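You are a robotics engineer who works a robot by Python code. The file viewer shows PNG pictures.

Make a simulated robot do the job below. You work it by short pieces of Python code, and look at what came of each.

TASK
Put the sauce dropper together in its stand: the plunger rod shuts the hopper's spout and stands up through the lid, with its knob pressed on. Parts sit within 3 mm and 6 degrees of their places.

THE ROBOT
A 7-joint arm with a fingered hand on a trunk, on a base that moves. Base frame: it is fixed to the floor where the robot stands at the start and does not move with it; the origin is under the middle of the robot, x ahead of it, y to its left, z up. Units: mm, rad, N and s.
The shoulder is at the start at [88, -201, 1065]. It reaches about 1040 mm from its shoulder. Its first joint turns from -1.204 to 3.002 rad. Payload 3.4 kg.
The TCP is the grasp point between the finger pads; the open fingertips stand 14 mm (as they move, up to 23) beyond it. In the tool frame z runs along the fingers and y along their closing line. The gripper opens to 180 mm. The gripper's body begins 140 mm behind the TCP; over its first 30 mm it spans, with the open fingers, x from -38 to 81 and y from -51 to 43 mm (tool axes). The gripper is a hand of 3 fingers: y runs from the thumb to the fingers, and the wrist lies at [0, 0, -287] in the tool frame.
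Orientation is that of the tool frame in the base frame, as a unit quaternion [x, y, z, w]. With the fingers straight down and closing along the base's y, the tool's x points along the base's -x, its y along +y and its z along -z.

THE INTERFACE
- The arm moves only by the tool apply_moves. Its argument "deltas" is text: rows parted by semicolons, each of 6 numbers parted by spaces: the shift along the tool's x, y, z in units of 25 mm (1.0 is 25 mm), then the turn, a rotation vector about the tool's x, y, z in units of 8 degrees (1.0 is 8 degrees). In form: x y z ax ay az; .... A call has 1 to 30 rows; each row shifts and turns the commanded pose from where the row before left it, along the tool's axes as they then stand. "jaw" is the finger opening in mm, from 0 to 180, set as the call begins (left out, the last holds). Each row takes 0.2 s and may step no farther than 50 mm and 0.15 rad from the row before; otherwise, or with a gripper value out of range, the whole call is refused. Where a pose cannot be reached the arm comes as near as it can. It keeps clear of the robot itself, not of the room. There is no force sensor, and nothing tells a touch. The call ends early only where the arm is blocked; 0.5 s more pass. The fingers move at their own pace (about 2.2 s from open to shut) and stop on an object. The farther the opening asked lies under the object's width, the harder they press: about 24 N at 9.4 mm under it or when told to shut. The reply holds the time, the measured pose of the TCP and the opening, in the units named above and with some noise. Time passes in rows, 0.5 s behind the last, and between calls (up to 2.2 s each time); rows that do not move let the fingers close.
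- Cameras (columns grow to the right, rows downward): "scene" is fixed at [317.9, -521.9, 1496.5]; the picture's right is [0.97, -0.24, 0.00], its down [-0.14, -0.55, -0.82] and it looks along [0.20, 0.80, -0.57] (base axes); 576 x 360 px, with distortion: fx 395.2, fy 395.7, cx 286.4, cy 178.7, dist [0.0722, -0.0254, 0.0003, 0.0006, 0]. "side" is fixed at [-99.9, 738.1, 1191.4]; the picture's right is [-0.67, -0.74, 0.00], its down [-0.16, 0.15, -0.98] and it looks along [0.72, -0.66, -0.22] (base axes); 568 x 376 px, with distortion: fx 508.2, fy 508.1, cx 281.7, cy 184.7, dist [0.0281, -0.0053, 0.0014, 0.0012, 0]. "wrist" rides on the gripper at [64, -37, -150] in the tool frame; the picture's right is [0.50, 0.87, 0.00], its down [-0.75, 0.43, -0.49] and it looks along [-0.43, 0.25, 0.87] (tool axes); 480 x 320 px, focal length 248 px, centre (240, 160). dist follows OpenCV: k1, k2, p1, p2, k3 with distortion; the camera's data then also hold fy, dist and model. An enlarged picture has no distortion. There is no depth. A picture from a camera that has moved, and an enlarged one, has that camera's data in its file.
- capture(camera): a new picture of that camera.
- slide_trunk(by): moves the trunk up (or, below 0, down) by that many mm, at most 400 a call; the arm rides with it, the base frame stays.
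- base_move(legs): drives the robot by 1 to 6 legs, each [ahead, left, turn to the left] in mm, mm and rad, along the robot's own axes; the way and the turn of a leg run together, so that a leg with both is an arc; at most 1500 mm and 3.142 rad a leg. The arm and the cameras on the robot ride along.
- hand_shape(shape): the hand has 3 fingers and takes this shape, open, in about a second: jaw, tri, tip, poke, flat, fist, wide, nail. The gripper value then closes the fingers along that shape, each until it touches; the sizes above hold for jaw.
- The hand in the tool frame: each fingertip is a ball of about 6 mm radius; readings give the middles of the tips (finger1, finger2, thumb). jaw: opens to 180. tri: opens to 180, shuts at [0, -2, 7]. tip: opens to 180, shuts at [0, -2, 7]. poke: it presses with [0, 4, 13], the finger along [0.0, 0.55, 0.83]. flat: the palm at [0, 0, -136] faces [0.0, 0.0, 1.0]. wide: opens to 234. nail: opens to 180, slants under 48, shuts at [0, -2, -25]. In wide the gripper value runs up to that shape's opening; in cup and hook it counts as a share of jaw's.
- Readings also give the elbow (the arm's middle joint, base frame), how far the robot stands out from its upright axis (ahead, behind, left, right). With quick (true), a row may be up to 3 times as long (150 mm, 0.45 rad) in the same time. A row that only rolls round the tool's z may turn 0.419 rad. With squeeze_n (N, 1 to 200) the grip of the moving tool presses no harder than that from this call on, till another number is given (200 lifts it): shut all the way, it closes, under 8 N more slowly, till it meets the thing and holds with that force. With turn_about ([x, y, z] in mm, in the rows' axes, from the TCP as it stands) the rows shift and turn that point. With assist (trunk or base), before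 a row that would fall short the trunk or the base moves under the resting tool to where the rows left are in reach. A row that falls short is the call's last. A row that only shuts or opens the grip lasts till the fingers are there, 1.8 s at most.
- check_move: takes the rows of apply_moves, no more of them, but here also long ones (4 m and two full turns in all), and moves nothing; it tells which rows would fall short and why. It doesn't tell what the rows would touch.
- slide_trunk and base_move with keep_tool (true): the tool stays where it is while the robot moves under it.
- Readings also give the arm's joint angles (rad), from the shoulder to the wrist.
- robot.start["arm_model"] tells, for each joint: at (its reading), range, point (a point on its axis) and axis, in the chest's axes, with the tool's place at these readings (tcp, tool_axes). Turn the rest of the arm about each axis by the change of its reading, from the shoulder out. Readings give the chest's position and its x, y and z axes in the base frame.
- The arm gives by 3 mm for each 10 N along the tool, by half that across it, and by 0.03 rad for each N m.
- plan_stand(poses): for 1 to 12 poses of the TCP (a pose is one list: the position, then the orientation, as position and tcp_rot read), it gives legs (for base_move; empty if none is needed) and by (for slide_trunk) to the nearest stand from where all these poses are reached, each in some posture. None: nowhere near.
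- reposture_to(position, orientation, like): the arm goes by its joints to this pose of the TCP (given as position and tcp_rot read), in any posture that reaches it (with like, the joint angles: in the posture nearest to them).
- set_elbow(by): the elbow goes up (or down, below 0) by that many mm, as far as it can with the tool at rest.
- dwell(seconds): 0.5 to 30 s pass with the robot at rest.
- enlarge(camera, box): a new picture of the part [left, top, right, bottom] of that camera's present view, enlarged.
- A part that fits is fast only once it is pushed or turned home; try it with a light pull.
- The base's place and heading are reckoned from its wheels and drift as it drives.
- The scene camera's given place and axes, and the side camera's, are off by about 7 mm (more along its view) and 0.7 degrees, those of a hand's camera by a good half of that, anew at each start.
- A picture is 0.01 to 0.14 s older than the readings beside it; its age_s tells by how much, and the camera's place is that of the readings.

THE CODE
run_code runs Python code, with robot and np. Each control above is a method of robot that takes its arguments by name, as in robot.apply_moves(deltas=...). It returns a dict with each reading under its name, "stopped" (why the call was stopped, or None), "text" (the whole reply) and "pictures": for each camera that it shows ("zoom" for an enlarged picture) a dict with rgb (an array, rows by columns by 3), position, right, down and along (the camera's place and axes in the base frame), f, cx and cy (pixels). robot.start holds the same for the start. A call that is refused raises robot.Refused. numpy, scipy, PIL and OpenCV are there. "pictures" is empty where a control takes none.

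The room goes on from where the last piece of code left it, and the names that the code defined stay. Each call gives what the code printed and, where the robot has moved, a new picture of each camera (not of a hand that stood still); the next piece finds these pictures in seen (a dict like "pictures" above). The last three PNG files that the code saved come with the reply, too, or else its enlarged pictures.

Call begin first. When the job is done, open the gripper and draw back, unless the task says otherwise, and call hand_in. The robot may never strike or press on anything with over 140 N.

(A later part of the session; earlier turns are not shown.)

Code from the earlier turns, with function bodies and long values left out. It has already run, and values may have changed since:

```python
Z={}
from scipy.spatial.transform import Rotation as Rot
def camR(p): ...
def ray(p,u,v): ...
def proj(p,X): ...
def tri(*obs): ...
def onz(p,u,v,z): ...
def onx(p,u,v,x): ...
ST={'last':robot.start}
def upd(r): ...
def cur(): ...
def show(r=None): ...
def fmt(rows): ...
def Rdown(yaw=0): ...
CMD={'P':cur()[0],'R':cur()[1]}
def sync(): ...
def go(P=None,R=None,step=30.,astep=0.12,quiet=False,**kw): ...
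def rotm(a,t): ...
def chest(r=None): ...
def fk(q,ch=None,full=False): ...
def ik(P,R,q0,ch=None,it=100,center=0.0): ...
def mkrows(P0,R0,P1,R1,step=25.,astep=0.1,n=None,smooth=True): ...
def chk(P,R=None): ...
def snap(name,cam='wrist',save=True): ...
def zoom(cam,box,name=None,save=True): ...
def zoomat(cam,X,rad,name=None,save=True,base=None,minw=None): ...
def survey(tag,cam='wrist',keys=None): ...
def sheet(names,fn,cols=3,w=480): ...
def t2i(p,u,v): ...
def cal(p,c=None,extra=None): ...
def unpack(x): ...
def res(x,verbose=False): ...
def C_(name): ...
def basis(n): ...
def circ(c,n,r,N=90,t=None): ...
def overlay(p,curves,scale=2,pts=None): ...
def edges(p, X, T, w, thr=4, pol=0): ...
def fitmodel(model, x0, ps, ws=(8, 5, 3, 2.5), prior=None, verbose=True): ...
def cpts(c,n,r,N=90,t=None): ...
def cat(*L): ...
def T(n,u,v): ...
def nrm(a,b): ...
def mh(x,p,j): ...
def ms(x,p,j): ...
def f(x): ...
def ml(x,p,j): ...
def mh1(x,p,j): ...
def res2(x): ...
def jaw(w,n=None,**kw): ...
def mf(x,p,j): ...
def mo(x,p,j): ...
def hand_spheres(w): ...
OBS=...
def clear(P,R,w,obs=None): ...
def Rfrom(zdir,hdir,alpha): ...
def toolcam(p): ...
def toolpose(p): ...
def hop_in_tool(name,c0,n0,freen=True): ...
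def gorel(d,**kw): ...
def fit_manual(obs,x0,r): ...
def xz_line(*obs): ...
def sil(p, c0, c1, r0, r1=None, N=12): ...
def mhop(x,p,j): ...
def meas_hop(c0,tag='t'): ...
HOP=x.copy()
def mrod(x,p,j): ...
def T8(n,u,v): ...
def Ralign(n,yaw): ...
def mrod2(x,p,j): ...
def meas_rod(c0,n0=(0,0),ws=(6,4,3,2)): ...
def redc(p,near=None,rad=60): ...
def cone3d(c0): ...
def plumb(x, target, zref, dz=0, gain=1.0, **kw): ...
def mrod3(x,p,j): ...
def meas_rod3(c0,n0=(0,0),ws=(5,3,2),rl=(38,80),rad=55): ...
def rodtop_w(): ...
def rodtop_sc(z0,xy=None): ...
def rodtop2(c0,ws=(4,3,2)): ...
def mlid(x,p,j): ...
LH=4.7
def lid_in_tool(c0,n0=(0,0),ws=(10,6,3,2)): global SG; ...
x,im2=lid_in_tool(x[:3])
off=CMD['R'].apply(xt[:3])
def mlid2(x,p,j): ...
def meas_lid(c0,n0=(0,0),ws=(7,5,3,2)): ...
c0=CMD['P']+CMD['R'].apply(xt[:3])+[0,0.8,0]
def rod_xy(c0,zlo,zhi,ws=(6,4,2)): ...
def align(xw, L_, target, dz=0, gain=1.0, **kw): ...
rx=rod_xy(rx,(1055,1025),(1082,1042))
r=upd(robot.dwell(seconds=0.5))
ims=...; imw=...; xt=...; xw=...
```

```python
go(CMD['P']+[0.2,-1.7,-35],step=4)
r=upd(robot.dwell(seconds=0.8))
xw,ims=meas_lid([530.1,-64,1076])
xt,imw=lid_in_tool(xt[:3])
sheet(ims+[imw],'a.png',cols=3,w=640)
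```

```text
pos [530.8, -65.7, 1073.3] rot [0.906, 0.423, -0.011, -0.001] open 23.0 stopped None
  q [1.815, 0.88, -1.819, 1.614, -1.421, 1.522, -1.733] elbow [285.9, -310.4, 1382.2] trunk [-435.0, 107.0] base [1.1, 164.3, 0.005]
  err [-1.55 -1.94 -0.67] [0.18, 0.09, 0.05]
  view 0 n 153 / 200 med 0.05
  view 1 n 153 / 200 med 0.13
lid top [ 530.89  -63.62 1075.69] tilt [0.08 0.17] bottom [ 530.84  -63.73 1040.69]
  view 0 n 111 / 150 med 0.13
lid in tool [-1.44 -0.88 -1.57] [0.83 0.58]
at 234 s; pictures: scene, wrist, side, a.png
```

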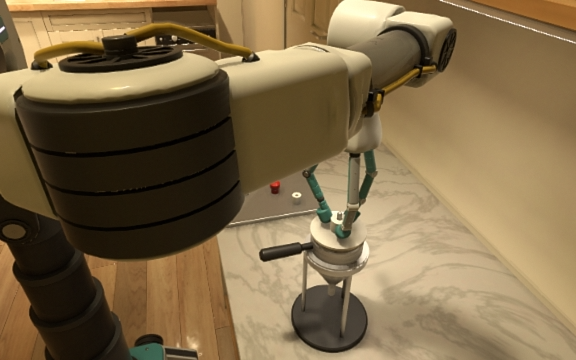

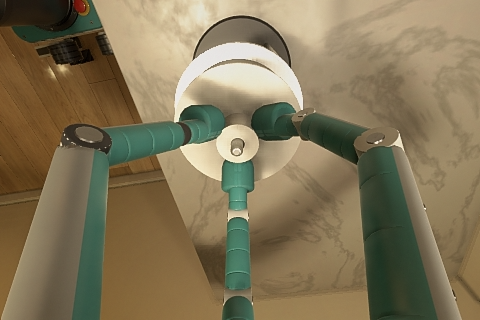

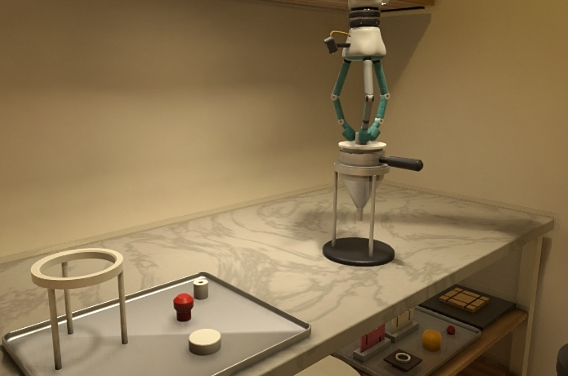

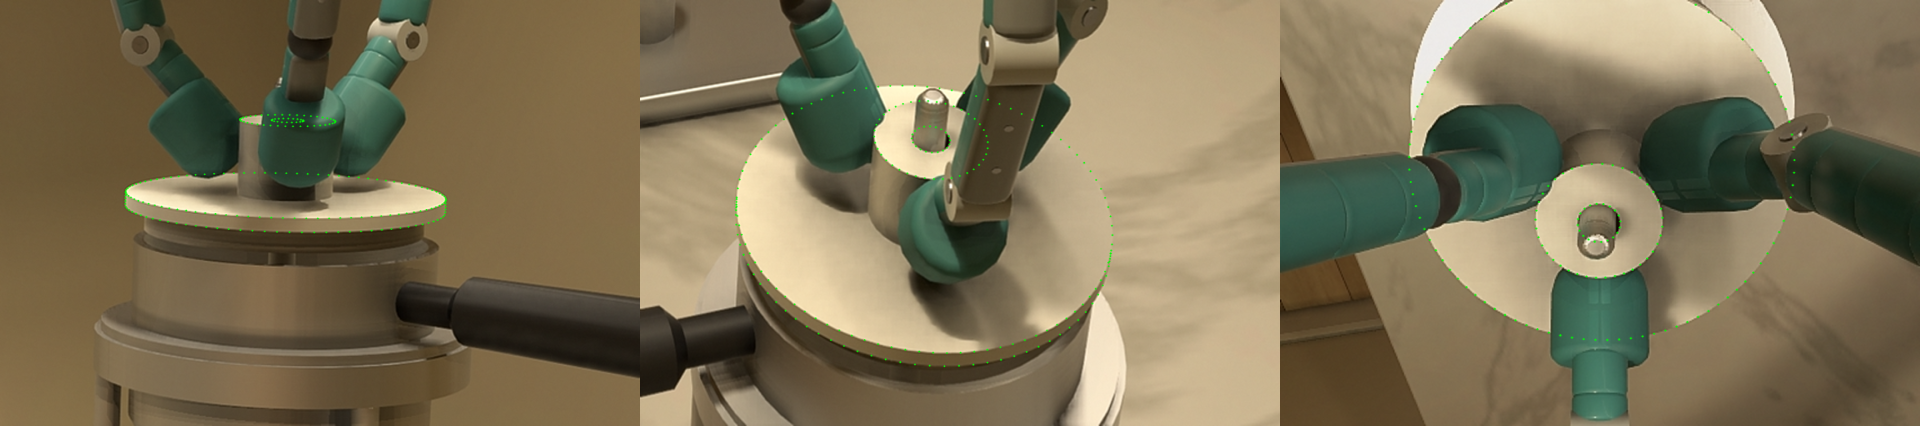

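```python
go(CMD['P']+[-0.75,-0.35,-1.5],step=1,quiet=True)
r=upd(robot.dwell(seconds=0.5))
xw,ims=meas_lid([530.1,-64,1074.2])
d=HOP[:2]-xw[:2];print(d)
go(CMD['P']+[*(d*0.8),-5],step=1.5,quiet=True)
xw,ims=meas_lid([530.1,-64,1069.2])
xt,imw=lid_in_tool(xt[:3])
if xw[2]<1070.3:
    go(CMD['P']+[0,0,-(xw[2]-1065.6)-1],step=1.5)
    xw,ims=meas_lid([530.1,-64,1065.6])
    xt,imw=lid_in_tool(xt[:3])
sheet(ims+[imw],'a.png',cols=3,w=640)
```

```text
view 0 n 152 / 200 med 0.07
  view 1 n 150 / 200 med 0.12
lid top [ 530.38  -63.39 1074.15] tilt [0.09 0.16] bottom [ 530.33  -63.49 1039.16]
[-0.25 -0.61]
  view 0 n 151 / 200 med 0.07
  view 1 n 138 / 200 med 0.16
lid top [ 529.22  -63.77 1069.27] tilt [-0.11  0.03] bottom [ 529.29  -63.79 1034.27]
  view 0 n 114 / 150 med 0.15
lid in tool [-1.5  -0.71 -1.58] [1.04 0.59]
pos [528.4, -64.6, 1062.0] rot [0.906, 0.423, -0.011, -0.001] open 23.2 stopped None
  q [1.799, 0.885, -1.822, 1.621, -1.431, 1.506, -1.731] elbow [287.8, -315.3, 1379.1] trunk [-435.0, 107.0] base [1.1, 164.4, 0.005]
  err [-2.99  0.   -0.81] [0.18, 0.09, 0.05]
  view 0 n 147 / 200 med 0.07
  view 1 n 142 / 200 med 0.14
lid top [ 529.4   -63.94 1065.49] tilt [-0.09  0.09] bottom [ 529.45  -63.99 1030.49]
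  view 0 n 111 / 150 med 0.14
lid in tool [-1.46 -0.85 -1.79] [1.   0.61]
at 239 s; pictures: scene, wrist, side, a.png
```

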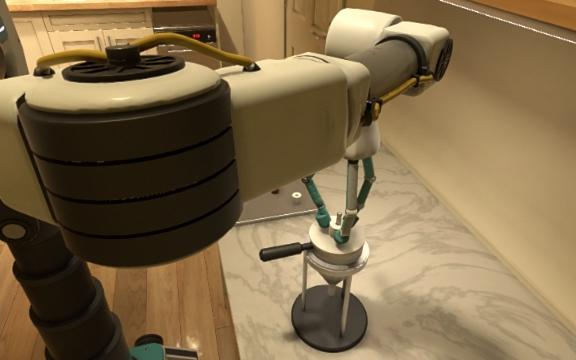

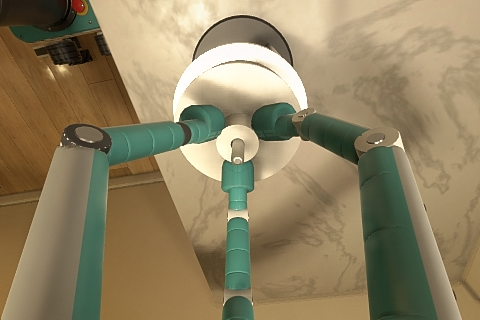

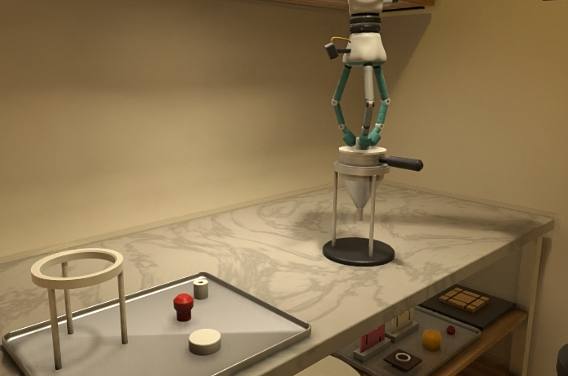

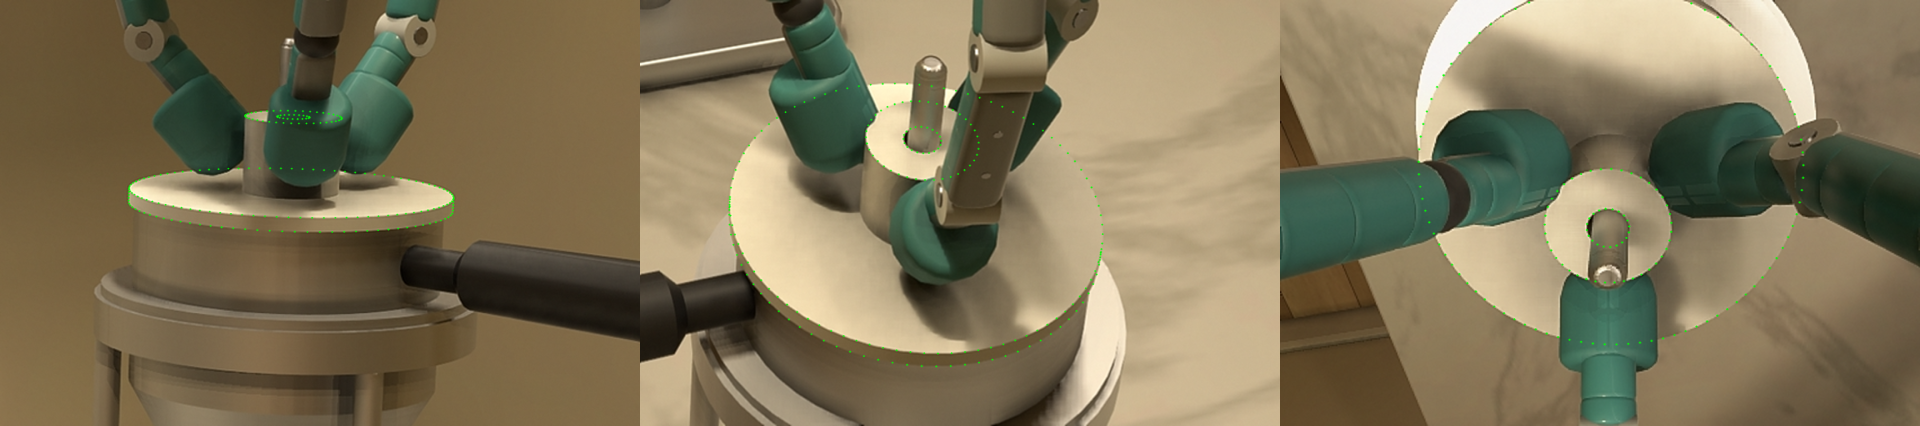

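```python
go(CMD['P']+[0.7,0,-5],step=1.5,quiet=True)
xw,ims=meas_lid([530,-64,1065.5])
go(CMD['P']+[0,0,5],step=2,quiet=True)
r=jaw(32,3);print(r['opening'])
r=jaw(52,2);print(r['opening'])
go(CMD['P']+[0,0,75],step=14)
r=upd(robot.dwell(seconds=0.5))
xw,ims=meas_lid([530,-64,1065.5]);LIDS=xw.copy()
zoomat('side',[530,-64,1075],20,'r1',False);zoomat('scene',[530,-64,1075],20,'r2',False)
sheet(ims+['r1','r2'],'a.png',cols=2,w=800)
```

```text
view 0 n 143 / 200 med 0.06
  view 1 n 145 / 200 med 0.13
lid top [ 529.42  -64.05 1065.5 ] tilt [-0.1  0.1] bottom [ 529.48  -64.11 1030.5 ]
32.6
52.4
pos [530.3, -64.7, 1136.6] rot [0.906, 0.422, -0.011, 0.0] open 52.4 stopped None
  q [1.878, 0.874, -1.765, 1.592, -1.377, 1.628, -1.742] elbow [284.0, -309.9, 1407.3] trunk [-435.0, 107.0] base [1.1, 164.3, 0.005]
  err [-1.79 -0.1  -1.21] [0.08, 0.04, -0.05]
  view 0 n 180 / 200 med 0.07
  view 1 n 174 / 200 med 0.13
lid top [ 529.87  -64.14 1065.5 ] tilt [-0.11  0.08] bottom [ 529.94  -64.19 1030.5 ]
at 248 s; pictures: scene, wrist, side, a.png
```

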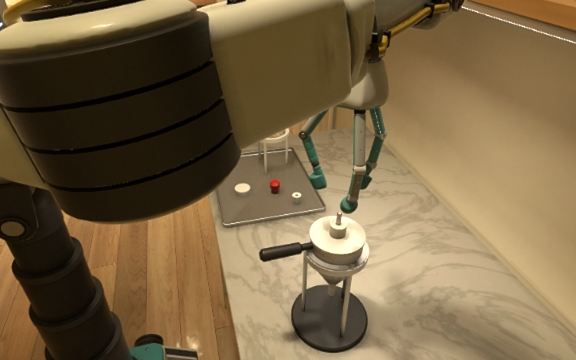

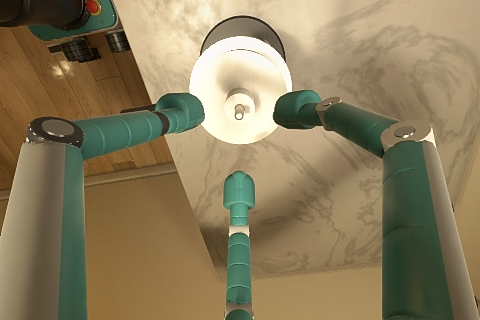

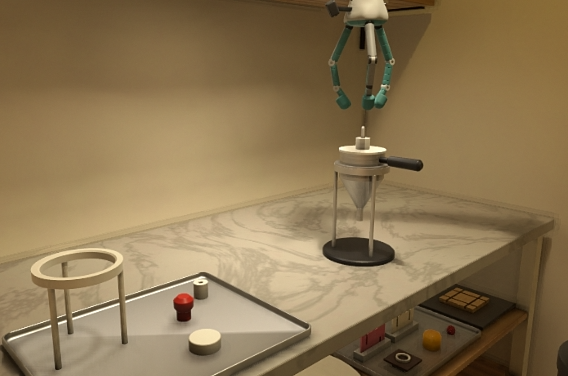

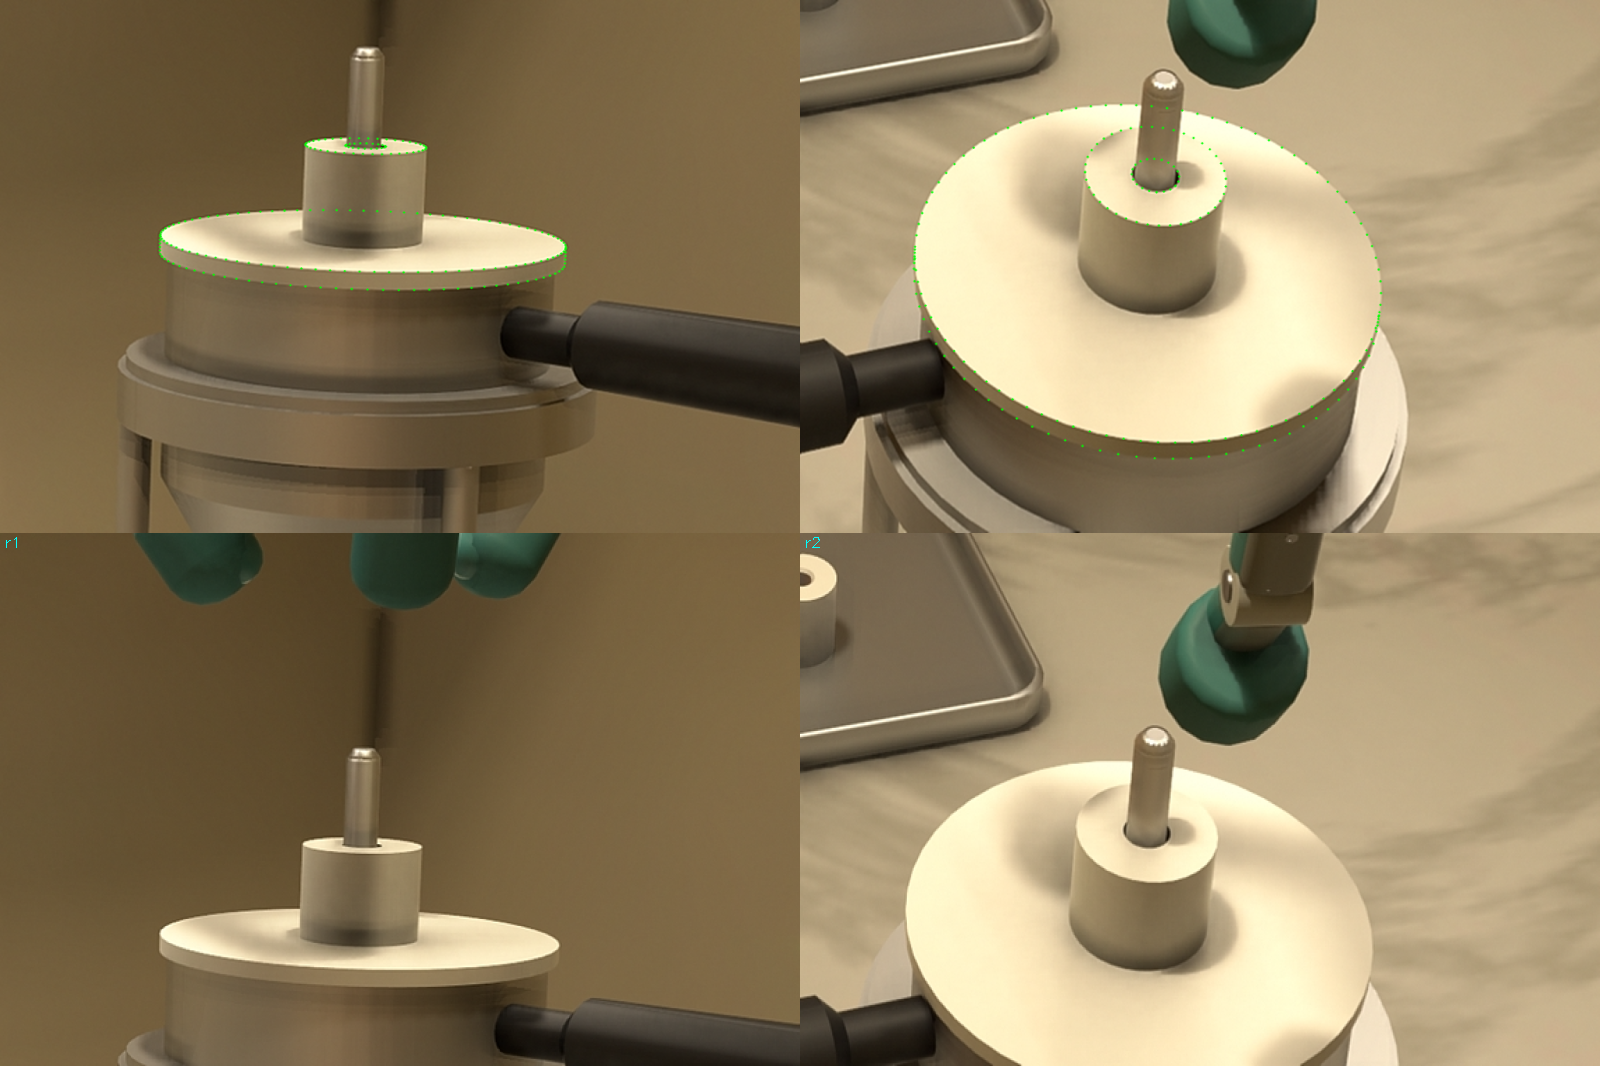

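```python
ps=[C_('r1'),C_('r2')]
def mtop(x,p,j): return sil(p,[x[0],x[1],1084],[x[0],x[1],1068],3.9,N=25)
RT=fitmodel(mtop,[530,-64],ps,ws=(5,3,2));print(RT)
print(tri(T8('r1',363,751-533),T8('r2',355,735-533)))
KN=np.array([521.16,363.47,862.7])
q=ST['last']['joint angles']
for P in ([521,363,1000],[521,363,855]):
    qq,e,m,pts=ik(P,Rdown(-130),q,center=0.3);print(P,qq,round(e,4),m.min().round(2),pts[3],pts[5])
OB2={'rack':OBS['rack'],'holder':np.array([[567.5,302,840,17]]),'legs':np.array([[535+52*np.cos(a),514+52*np.sin(a),z,6] for a in np.linspace(0,6.28,20) for z in range(825,940,15)])}
for yaw in (-100,-130,-160): print(yaw,clear(KN-[0,0,6],Rdown(yaw),50,OB2))
go([525,200,1130],Rdown(-130),step=25,quiet=True)
go([521.2,363,1000],step=22,quiet=True)
go([521.2,363,900],step=18)
r=upd(robot.dwell(seconds=1))
zoomat('side',KN-[0,0,18],20,'k1',False);zoomat('scene',KN-[0,0,18],20,'k2',False);zoomat('wrist',KN-[0,0,10],20,'w0',False)
PROF=[(0,8.5),(6,15),(18,15),(24,11),(38,11)]
sheet([overlay(C_(k),[circ(KN-[0,0,d],[0,0,1],r_,40) for d,r_ in PROF]) for k in ('k1','k2','w0')]+['k1'],'a.png',cols=2,w=900)
```

```text
view 0 n 49 / 50 med 0.11
  view 1 n 50 / 50 med 0.21
[529.95 -63.61]
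(array([ 530.03,  -63.3 , 1087.73]), array([0.09, 0.09]))
[521, 363, 1000] [ 1.58 -0.1  -1.73  1.04 -1.48  1.44 -1.31] 0.0 0.3 [ 402.93   28.96 1329.88] [ 521.1   363.02 1287.25]
[521, 363, 855] [ 1.3  -0.14 -1.69  0.89 -1.74  1.35 -1.38] 0.0 0.26 [ 384.8    43.93 1226.08] [ 521.1   363.01 1142.25]
-100 {'rack': 41.3, 'holder': 14.8, 'legs': 41.6, 'zmin': 841.7}
-130 {'rack': 43.8, 'holder': 29.5, 'legs': 59.5, 'zmin': 841.7}
-160 {'rack': 35.1, 'holder': 27.1, 'legs': 35.2, 'zmin': 841.7}
pos [520.2, 363.5, 902.1] rot [0.907, 0.422, -0.001, -0.003] open 52.4 stopped None
  q [1.497, -0.127, -1.885, 0.997, -1.47, 1.271, -1.323] elbow [400.7, 43.5, 1288.5] trunk [-440.0, 103.0] base [1.1, 164.3, 0.005]
  err [-1.   0.5  2.1] [0.26, 0.25, -0.1]
at 258 s; pictures: scene, wrist, side, a.png
```

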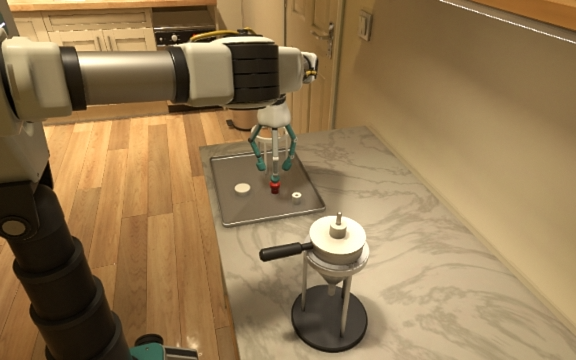

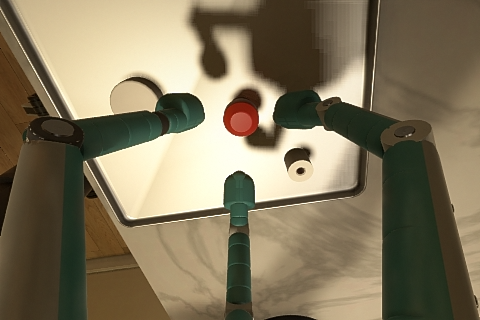

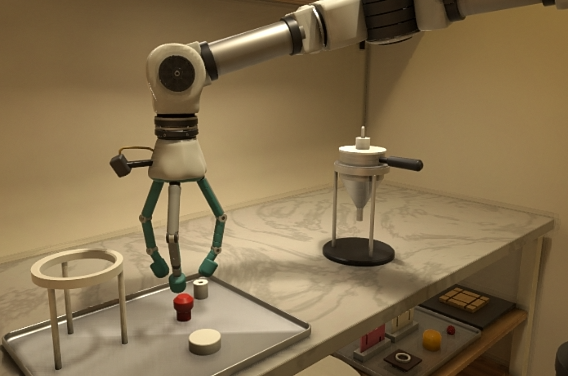

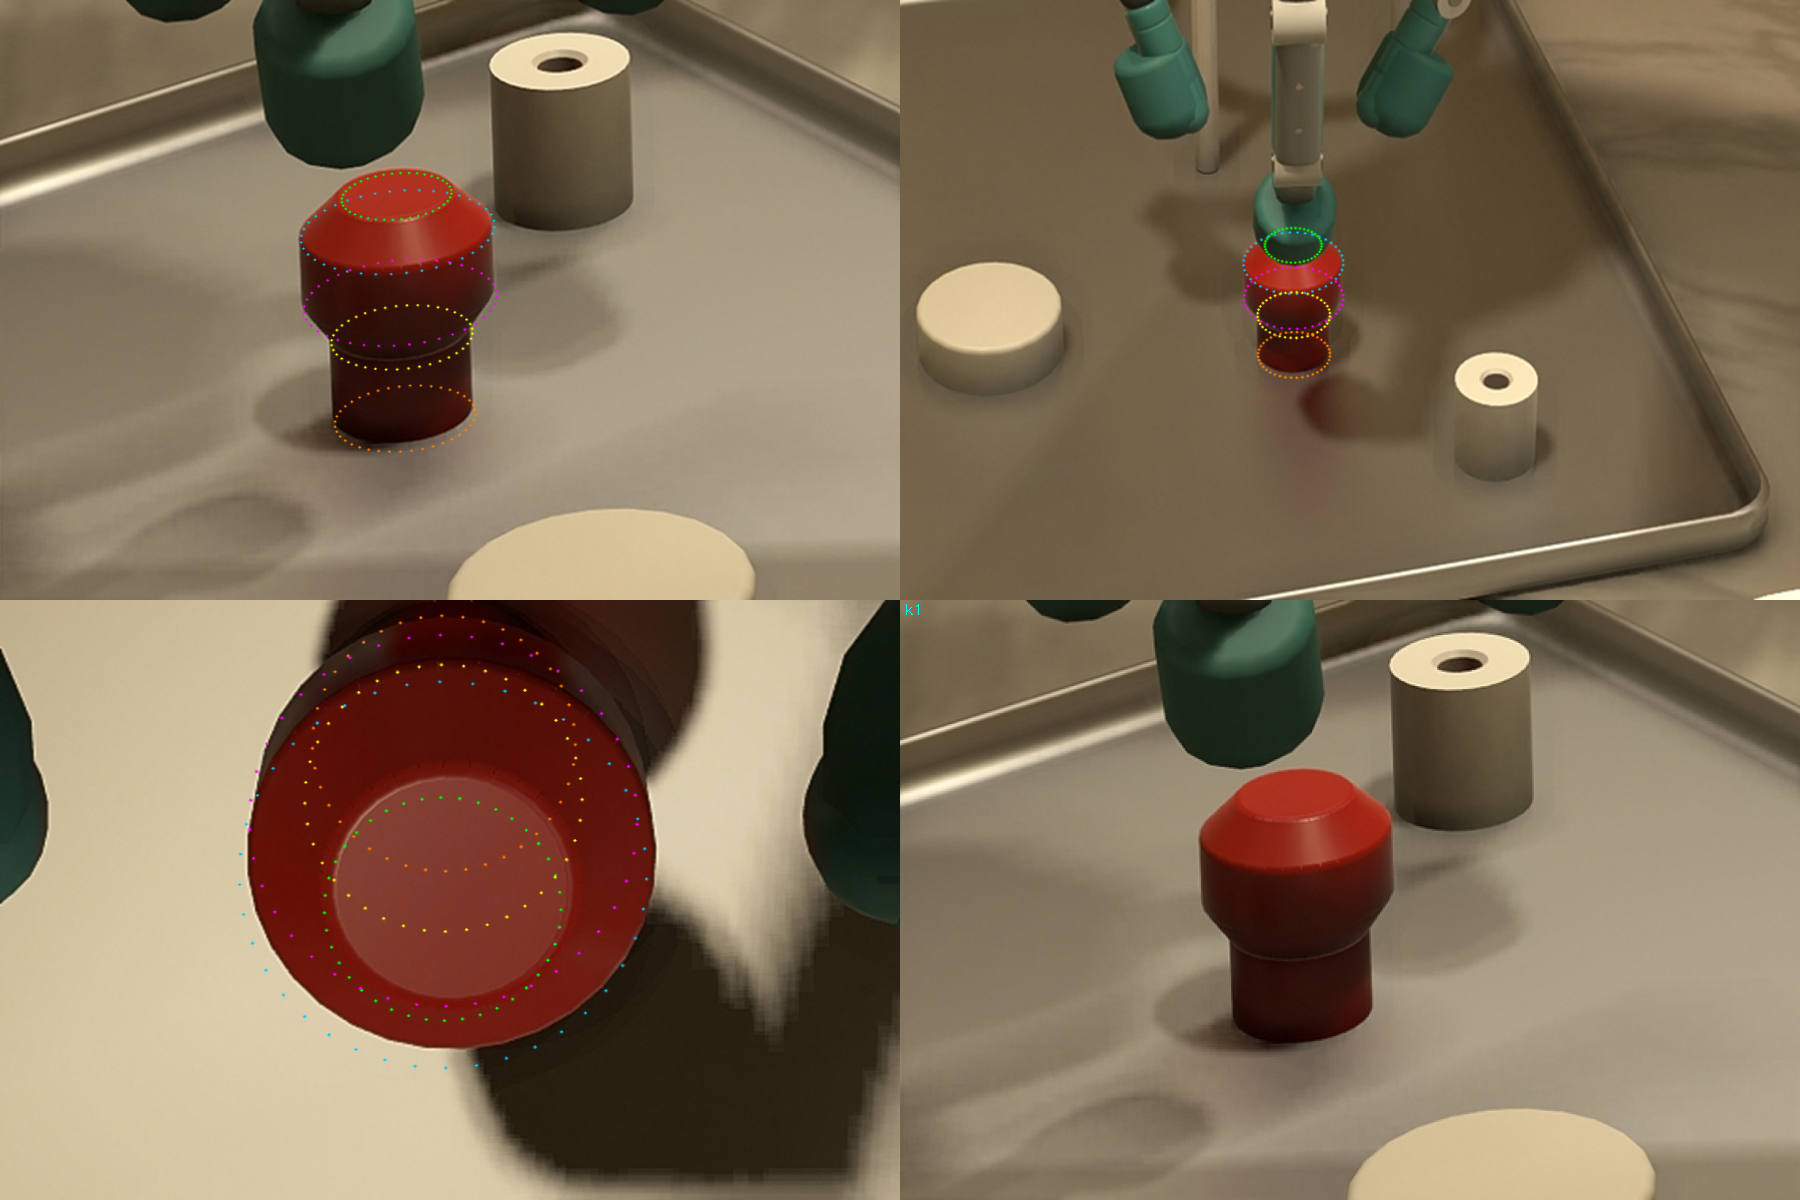

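```python
KP=dict(r0=8.8,d1=5.2,r1=15.0,d2=17.0,d3=22.6,r3=11.0,d4=36.5)
def mknob(x,p,j,K=None,up=1):
    K=K or KP;c=x[:3];n=up*nrm(x[3],x[4]);a,b,_=basis(n)
    v=np.array(p['position'])-c;t0=np.arctan2(v@b,v@a);near=t0+np.linspace(-1.3,1.3,24)
    if p['cam']=='wrist':
        return cat(cpts(c,n,K['r0'],N=30),cpts(c-K['d1']*n,n,K['r1'],N=60))
    return cat(cpts(c,n,K['r0'],N=24),cpts(c-K['d1']*n,n,K['r1'],t=near),sil(p,c-(K['d1']+1)*n,c-(K['d2']-1)*n,K['r1'],N=12),
               sil(p,c-(K['d3']+(3 if p['cam']=='side' else 8))*n,c-(K['d4']-1)*n,K['r3'],N=12),cpts(c-K['d4']*n,n,K['r3'],t=near))
def mk2(x,p,j):
    K=dict(KP);K.update(r0=x[3],d1=x[4],r1=x[5],r3=x[6],d4=x[7]);return mknob(np.r_[x[:3],0,0],p,j,K)
ps=[C_(k) for k in ('k1','SI_knob','SC_knob','G_knob','B_knob','F_knob')]
xk=fitmodel(mk2,[*KN,8.8,5.2,15,11,36.5],ps,ws=(5,3,2));print(xk)
KP.update(r0=xk[3],d1=xk[4],r1=xk[5],r3=xk[6],d4=xk[7])
def knob_in_tool(c0,ws=(16,10,6,3,2),n0=(0,0),wt=200):
    Pt,Rt=cur();zoomat('wrist',Pt+Rt.apply(np.array(c0)+[0,0,6]),24,'w0',False);p=toolcam(Z['w0'])
    m=lambda x,p,j: mknob(x,p,j,up=-1)
    x=fitmodel(m,[*c0,*n0],[p],ws=ws,prior=lambda x:np.r_[(x[3:5]-n0)*wt,(x[2]-c0[2])*2])
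    print('knob in tool',x[:3],np.degrees(x[3:5]));return x,overlay(p,[m(x,p,0)[0]])
xt,im=knob_in_tool([0,0,37.6])
gorel([xt[0],xt[1],20],step=8,jaw=44,quiet=True)
gorel([0,0,21.5],step=6)
r=upd(robot.dwell(seconds=0.5))
xt,im1=knob_in_tool([0,0,-3.9])
zoomat('side',KN-[0,0,12],25,'t1',False)
sheet([overlay(ps[0],[mk2(xk,ps[0],0)[0]]),im,im1,'t1'],'a.png',cols=2,w=700)
```

```text
view 0 n 110 / 120 med 0.24
  view 1 n 106 / 120 med 0.33
  view 2 n 112 / 120 med 0.45
  view 3 n 89 / 90 med 0.29
  view 4 n 81 / 90 med 0.93
  view 5 n 80 / 90 med 0.56
[521.23 363.78 863.44   8.57   5.7   14.9   10.92  37.16]
  view 0 n 83 / 90 med 0.3
knob in tool [-0.39  1.57 38.82] [ 0.05 -0.17]
pos [520.9, 362.7, 859.9] rot [0.906, 0.422, -0.001, -0.003] open 42.6 stopped None
  q [1.431, -0.147, -1.913, 0.934, -1.494, 1.225, -1.353] elbow [396.1, 49.1, 1269.4] trunk [-440.0, 103.0] base [1.1, 164.3, 0.005]
  err [-1.25  1.    1.4 ] [0.26, 0.25, -0.05]
  view 0 n 76 / 90 med 0.27
knob in tool [-0.03 -0.96 -2.82] [-0.9   0.62]
at 262 s; pictures: scene, wrist, side, a.png
```

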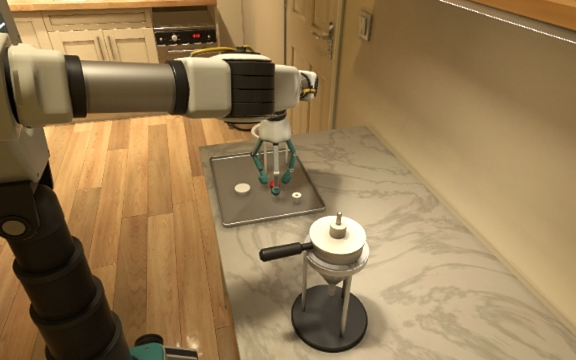

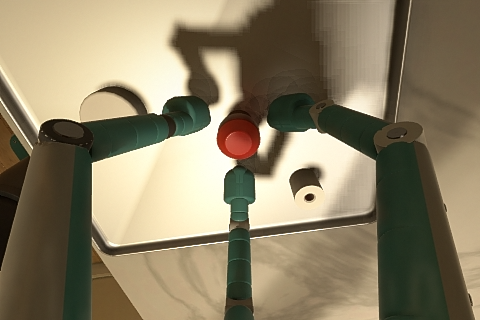

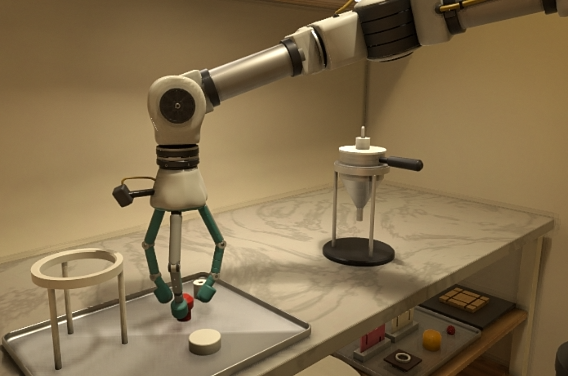

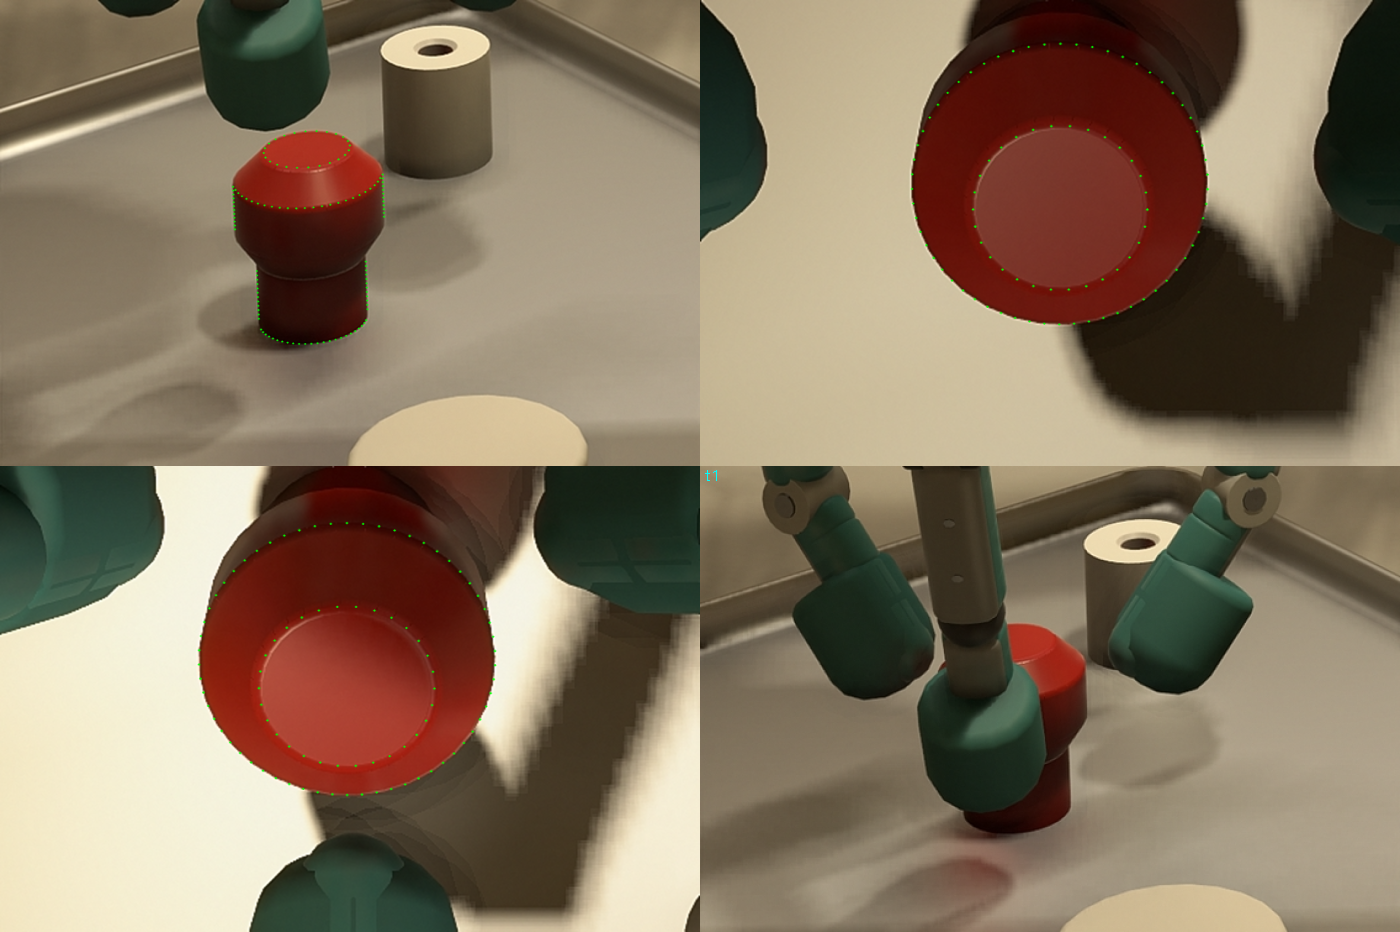

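```python
gorel([0,-0.7,1.3],step=1.5,quiet=True)
r=jaw(34,2);print(r['opening'])
r=jaw(0,5,squeeze_n=20);print(r['opening'],r['fingertips'])
xt,im1=knob_in_tool([0,0,-4.8],ws=(10,6,3,2))
go(CMD['P']+[0,0,30],step=6)
r=upd(robot.dwell(seconds=1));print(r['opening'])
xt,im2=knob_in_tool(xt[:3],ws=(10,6,3,2))
zoomat('side',KN+[0,0,5],35,'t1',False);zoomat('scene',KN+[0,0,5],35,'t2',False)
sheet([im1,im2,'t1','t2'],'a.png',cols=2,w=700)
```

```text
34.8
26.4 [[15.5, 9.4, 6.9], [-16.4, 10.2, 7.0], [0.1, -18.0, 5.8]]
  view 0 n 71 / 90 med 0.29
knob in tool [-0.81  0.4  -5.24] [-0.41 -1.06]
pos [520.2, 362.9, 888.3] rot [0.907, 0.422, 0.0, -0.002] open 26.8 stopped None
  q [1.475, -0.131, -1.892, 0.979, -1.482, 1.257, -1.33] elbow [399.8, 43.6, 1282.0] trunk [-440.0, 103.0] base [1.1, 164.3, 0.005]
  err [-1.42  0.75  1.1 ] [0.21, 0.1, -0.1]
26.8
  view 0 n 74 / 90 med 0.21
knob in tool [-0.63  0.25 -5.41] [-0.42 -1.31]
at 268 s; pictures: scene, wrist, side, a.png
```

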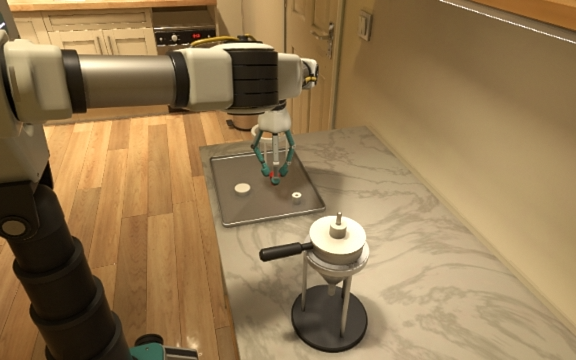

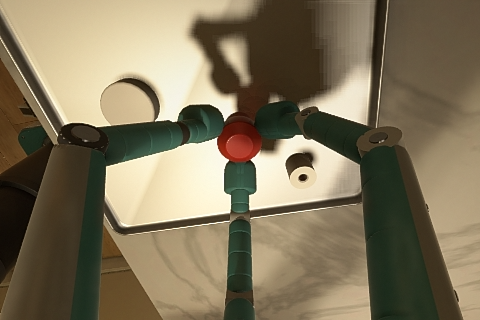

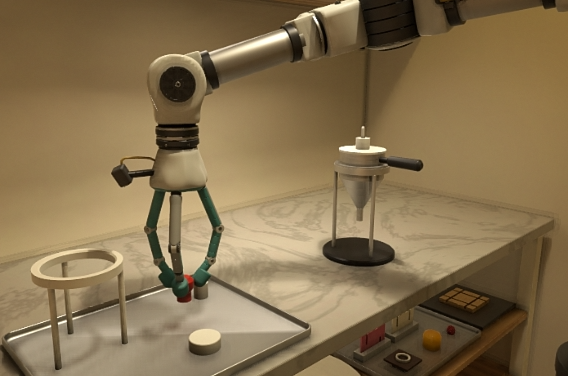

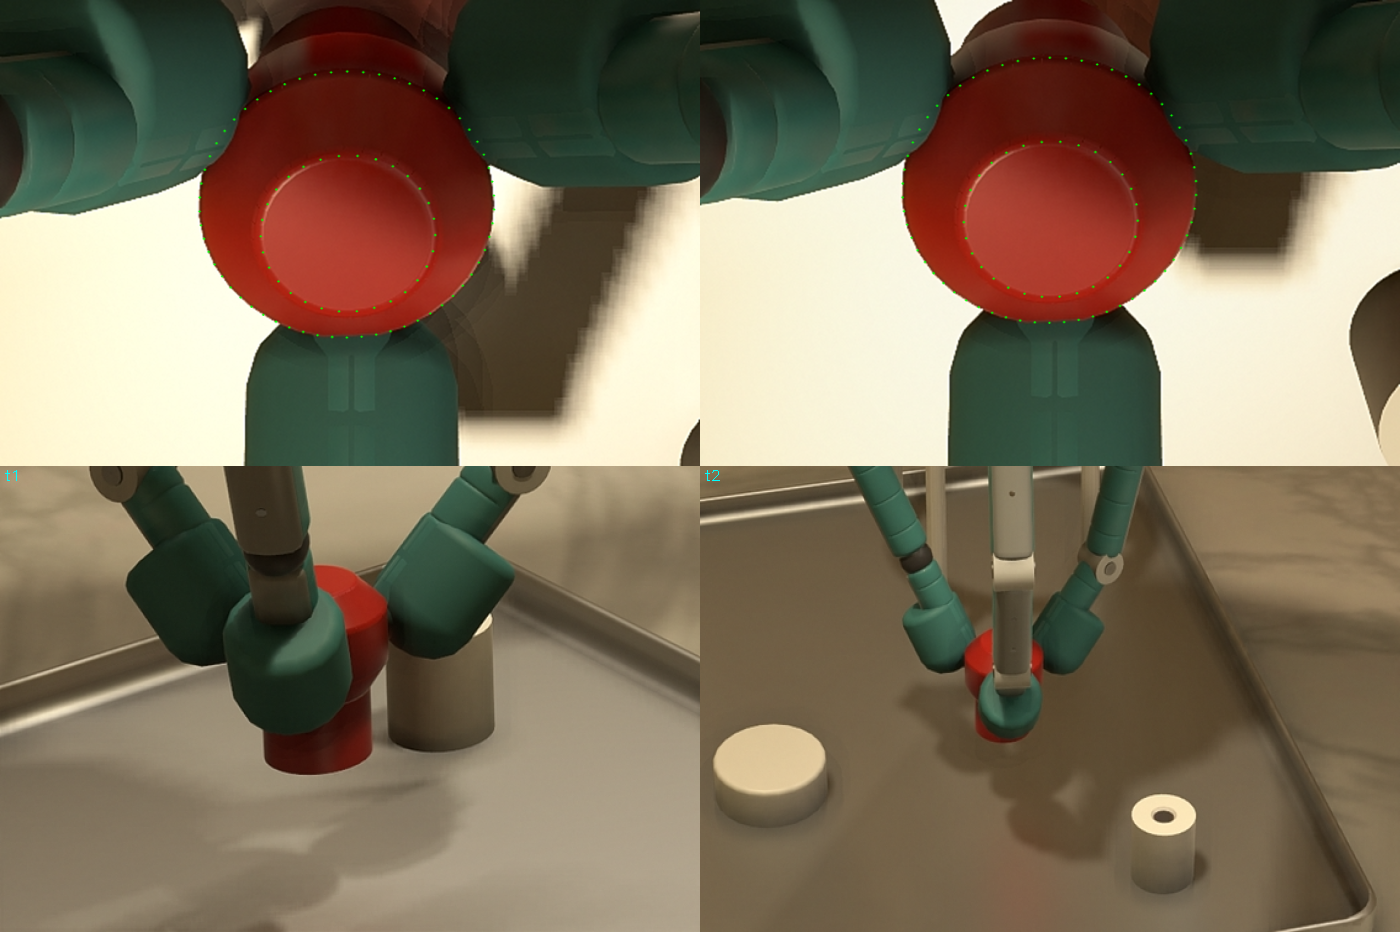

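```python
go([521,355,1000],step=20,quiet=True)
go([525,170,1150],Rdown(-170),step=22,quiet=True)
go([530.5,-64.3,1150],Rdown(-205),step=18,quiet=True)
go([530.5,-64.3,1130],step=8)
r=upd(robot.dwell(seconds=1.5))
xt,imw=knob_in_tool(xt[:3],ws=(10,6,3,2))
def meas_knob(c0,n0=(0,0),ws=(8,5,3,2)):
    c0=np.array(c0,float)
    zoomat('side',c0-[0,0,32],20,'k1',False);zoomat('scene',c0-[0,0,28],20,'k2',False)
    ps=[C_('k1'),C_('k2')]
    x=fitmodel(mknob,[*c0,*n0],ps,ws=ws)
    n=nrm(*x[3:5]);print('knob top',x[:3],'tilt',np.degrees(x[3:5]),'bottom',x[:3]-KP['d4']*n)
    return x,[overlay(p,[mknob(x,p,0)[0]]) for p in ps]
c0=CMD['P']+CMD['R'].apply(xt[:3])+[-0.5,0.8,0]
xw,ims=meas_knob(c0)
RT=fitmodel(mtop,RT,[C_('k1'),C_('k2')],ws=(4,3,2));print('rod',RT)
sheet(ims+[imw],'a.png',cols=2,w=900)
```

```text
pos [528.1, -64.6, 1130.1] rot [0.976, -0.216, 0.001, -0.001] open 26.4 stopped None
  q [1.911, 0.888, -1.833, 1.627, -1.368, 1.559, -0.428] elbow [275.9, -317.2, 1417.1] trunk [-444.0, 99.0] base [1.1, 164.3, 0.005]
  err [-2.4 -0.3  0.1] [0.09, -0.14, 0.04]
  view 0 n 71 / 90 med 0.26
knob in tool [-0.17 -1.17 -5.24] [-2.46  0.98]
  view 0 n 80 / 120 med 0.2
  view 1 n 96 / 120 med 0.14
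knob top [ 529.31  -61.6  1136.41] tilt [1.1  0.77] bottom [ 528.6   -62.1  1099.26]
  view 0 n 27 / 50 med 0.21
  view 1 n 50 / 50 med 0.21
rod [529.88 -63.65]
at 283 s; pictures: scene, wrist, side, a.png
```

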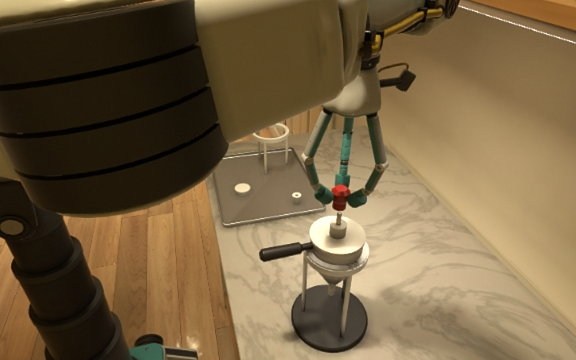

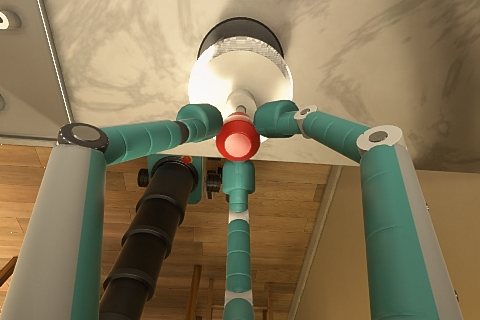

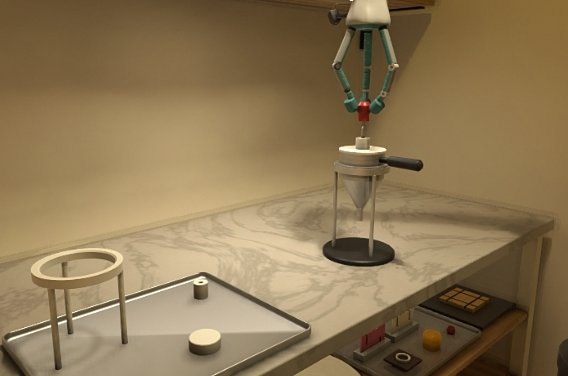

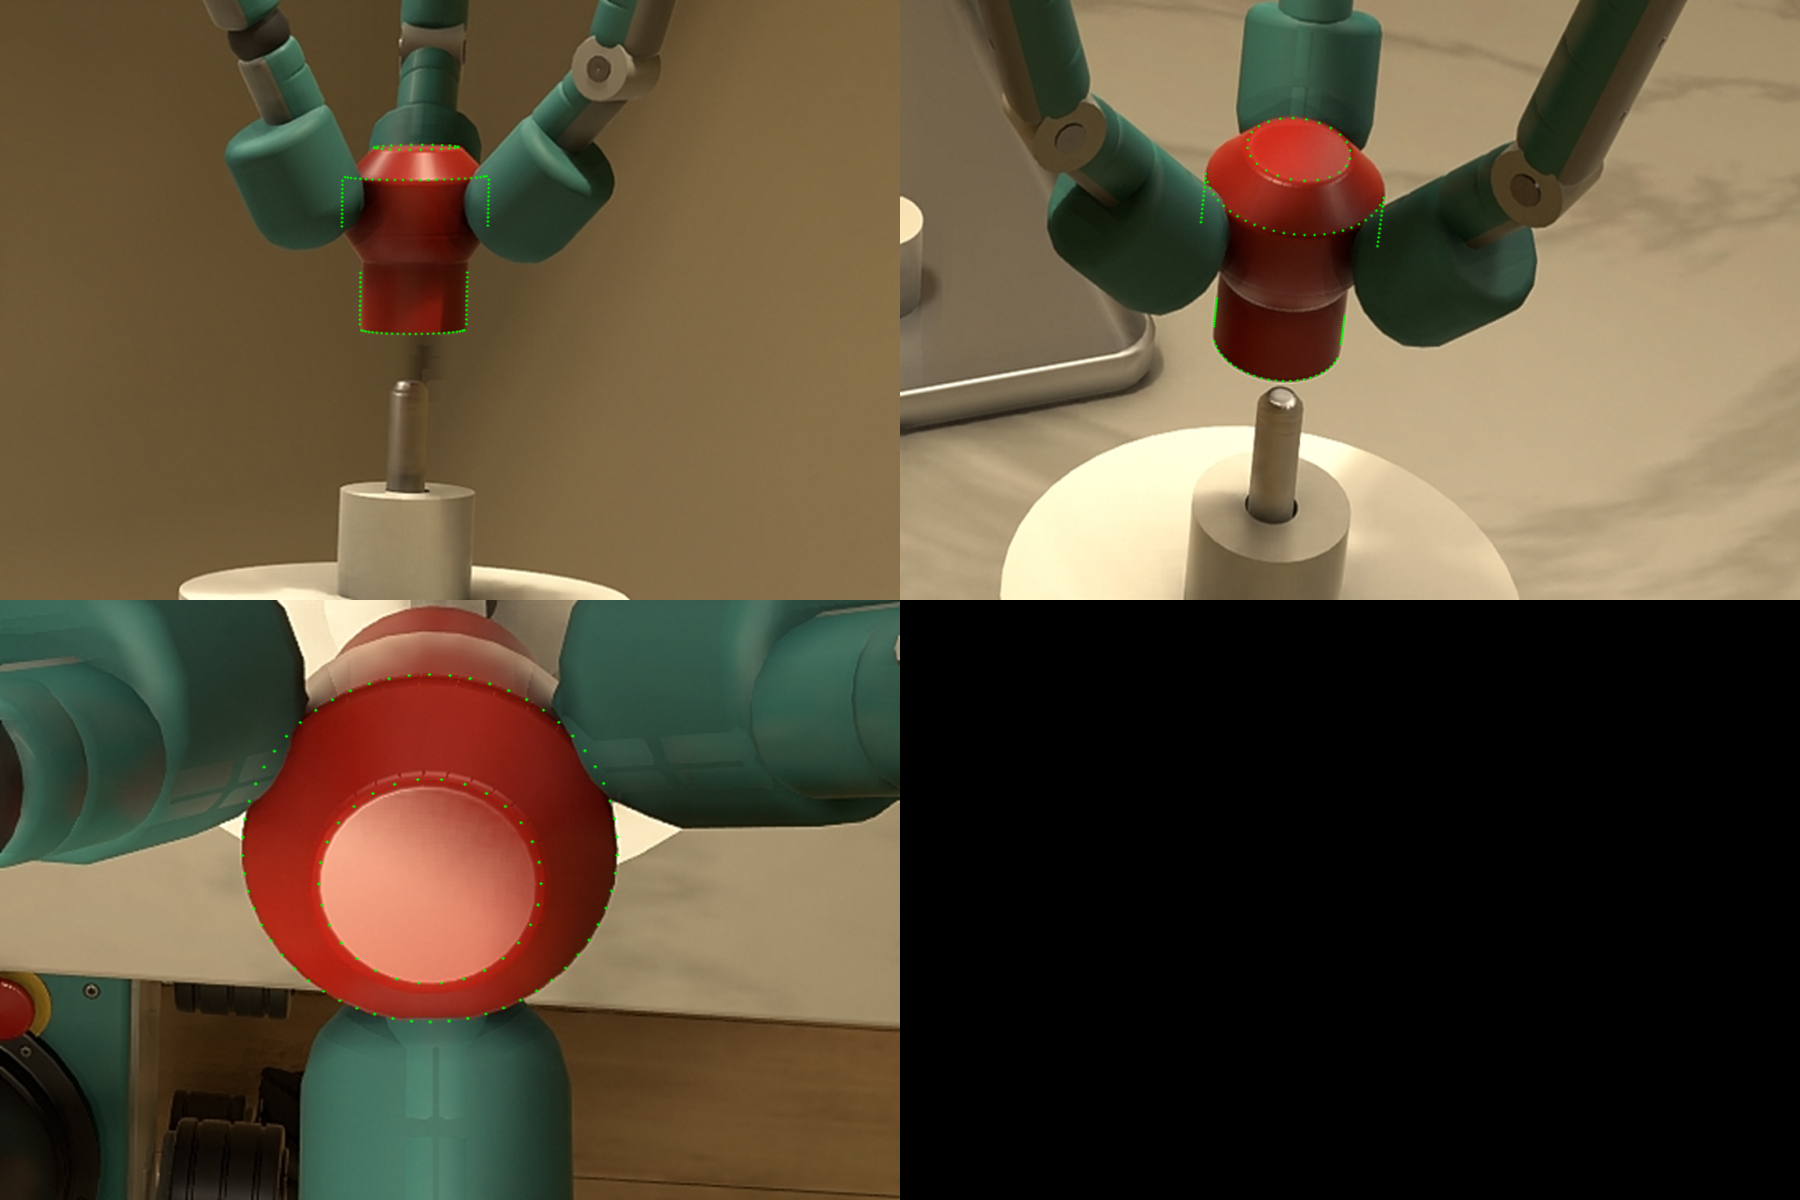

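```python
def mknob3(x,p,j):
    K=KP;c=x[:3];n=nrm(x[3],x[4]);a,b,_=basis(n)
    v=np.array(p['position'])-c;t0=np.arctan2(v@b,v@a)
    L_=[cpts(c-K['d4']*n,n,K['r3'],t=t0+np.linspace(-1.35,1.35,30)),cpts(c-K['d1']*n,n,K['r1'],t=t0+np.linspace(-.7,.7,16))]
    if p['cam']=='side':
        L_+=[sil(p,c-24.5*n,c-36*n,K['r3'],N=16),sil(p,c-1.5*n,c-4.3*n,KP['rc']+1.5*1.02,KP['rc']+4.3*1.02,N=8)]
    else:
        L_+=[sil(p,c-29*n,c-36*n,K['r3'],N=12),cpts(c-K['d1']*n,n,K['r1'],t=t0+np.r_[np.linspace(1.5,2.1,10),-np.linspace(1.5,2.1,10)])]
    return cat(*L_)
KP['rc']=9.2
def meas_knob(c0,n0=(0,0),ws=(6,4,3,2),new=True):
    c0=np.array(c0,float)
    if new: zoomat('side',c0-[0,0,32],20,'k1',False);zoomat('scene',c0-[0,0,28],20,'k2',False)
    ps=[C_('k1'),C_('k2')]
    x=fitmodel(mknob3,[*c0,*n0],ps,ws=ws)
    n=nrm(*x[3:5]);print('knob top',x[:3],'tilt',np.degrees(x[3:5]),'bottom',x[:3]-KP['d4']*n)
    return x,[overlay(p,[mknob3(x,p,0)[0]],scale=3) for p in ps]
xw,ims=meas_knob(xw[:3],xw[3:5],new=False)
align(xw,KP['d4'],RT,dz=-8,step=2.5,astep=0.008)
r=upd(robot.dwell(seconds=1))
xw,ims=meas_knob([*RT,xw[2]-8])
sheet(ims,'a.png',cols=2,w=950)
```

```text
view 0 n 87 / 94 med 0.19
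  view 1 n 86 / 90 med 0.1
knob top [ 529.25  -61.63 1136.39] tilt [1.   0.78] bottom [ 528.6   -62.13 1099.24]
pos [529.6, -67.5, 1122.5] rot [0.976, -0.215, 0.009, -0.011] open 26.4 stopped None
  q [1.899, 0.913, -1.829, 1.644, -1.381, 1.531, -0.431] elbow [270.6, -322.2, 1409.3] trunk [-444.0, 99.0] base [1.1, 164.3, 0.005]
  err [-1.63 -1.24  0.51] [0.23, -0.28, 0.15]
  view 0 n 90 / 94 med 0.33
  view 1 n 90 / 90 med 0.09
knob top [ 530.58  -64.14 1128.62] tilt [-0.04 -0.09] bottom [ 530.61  -64.08 1091.46]
at 285 s; pictures: scene, wrist, side, a.png
```

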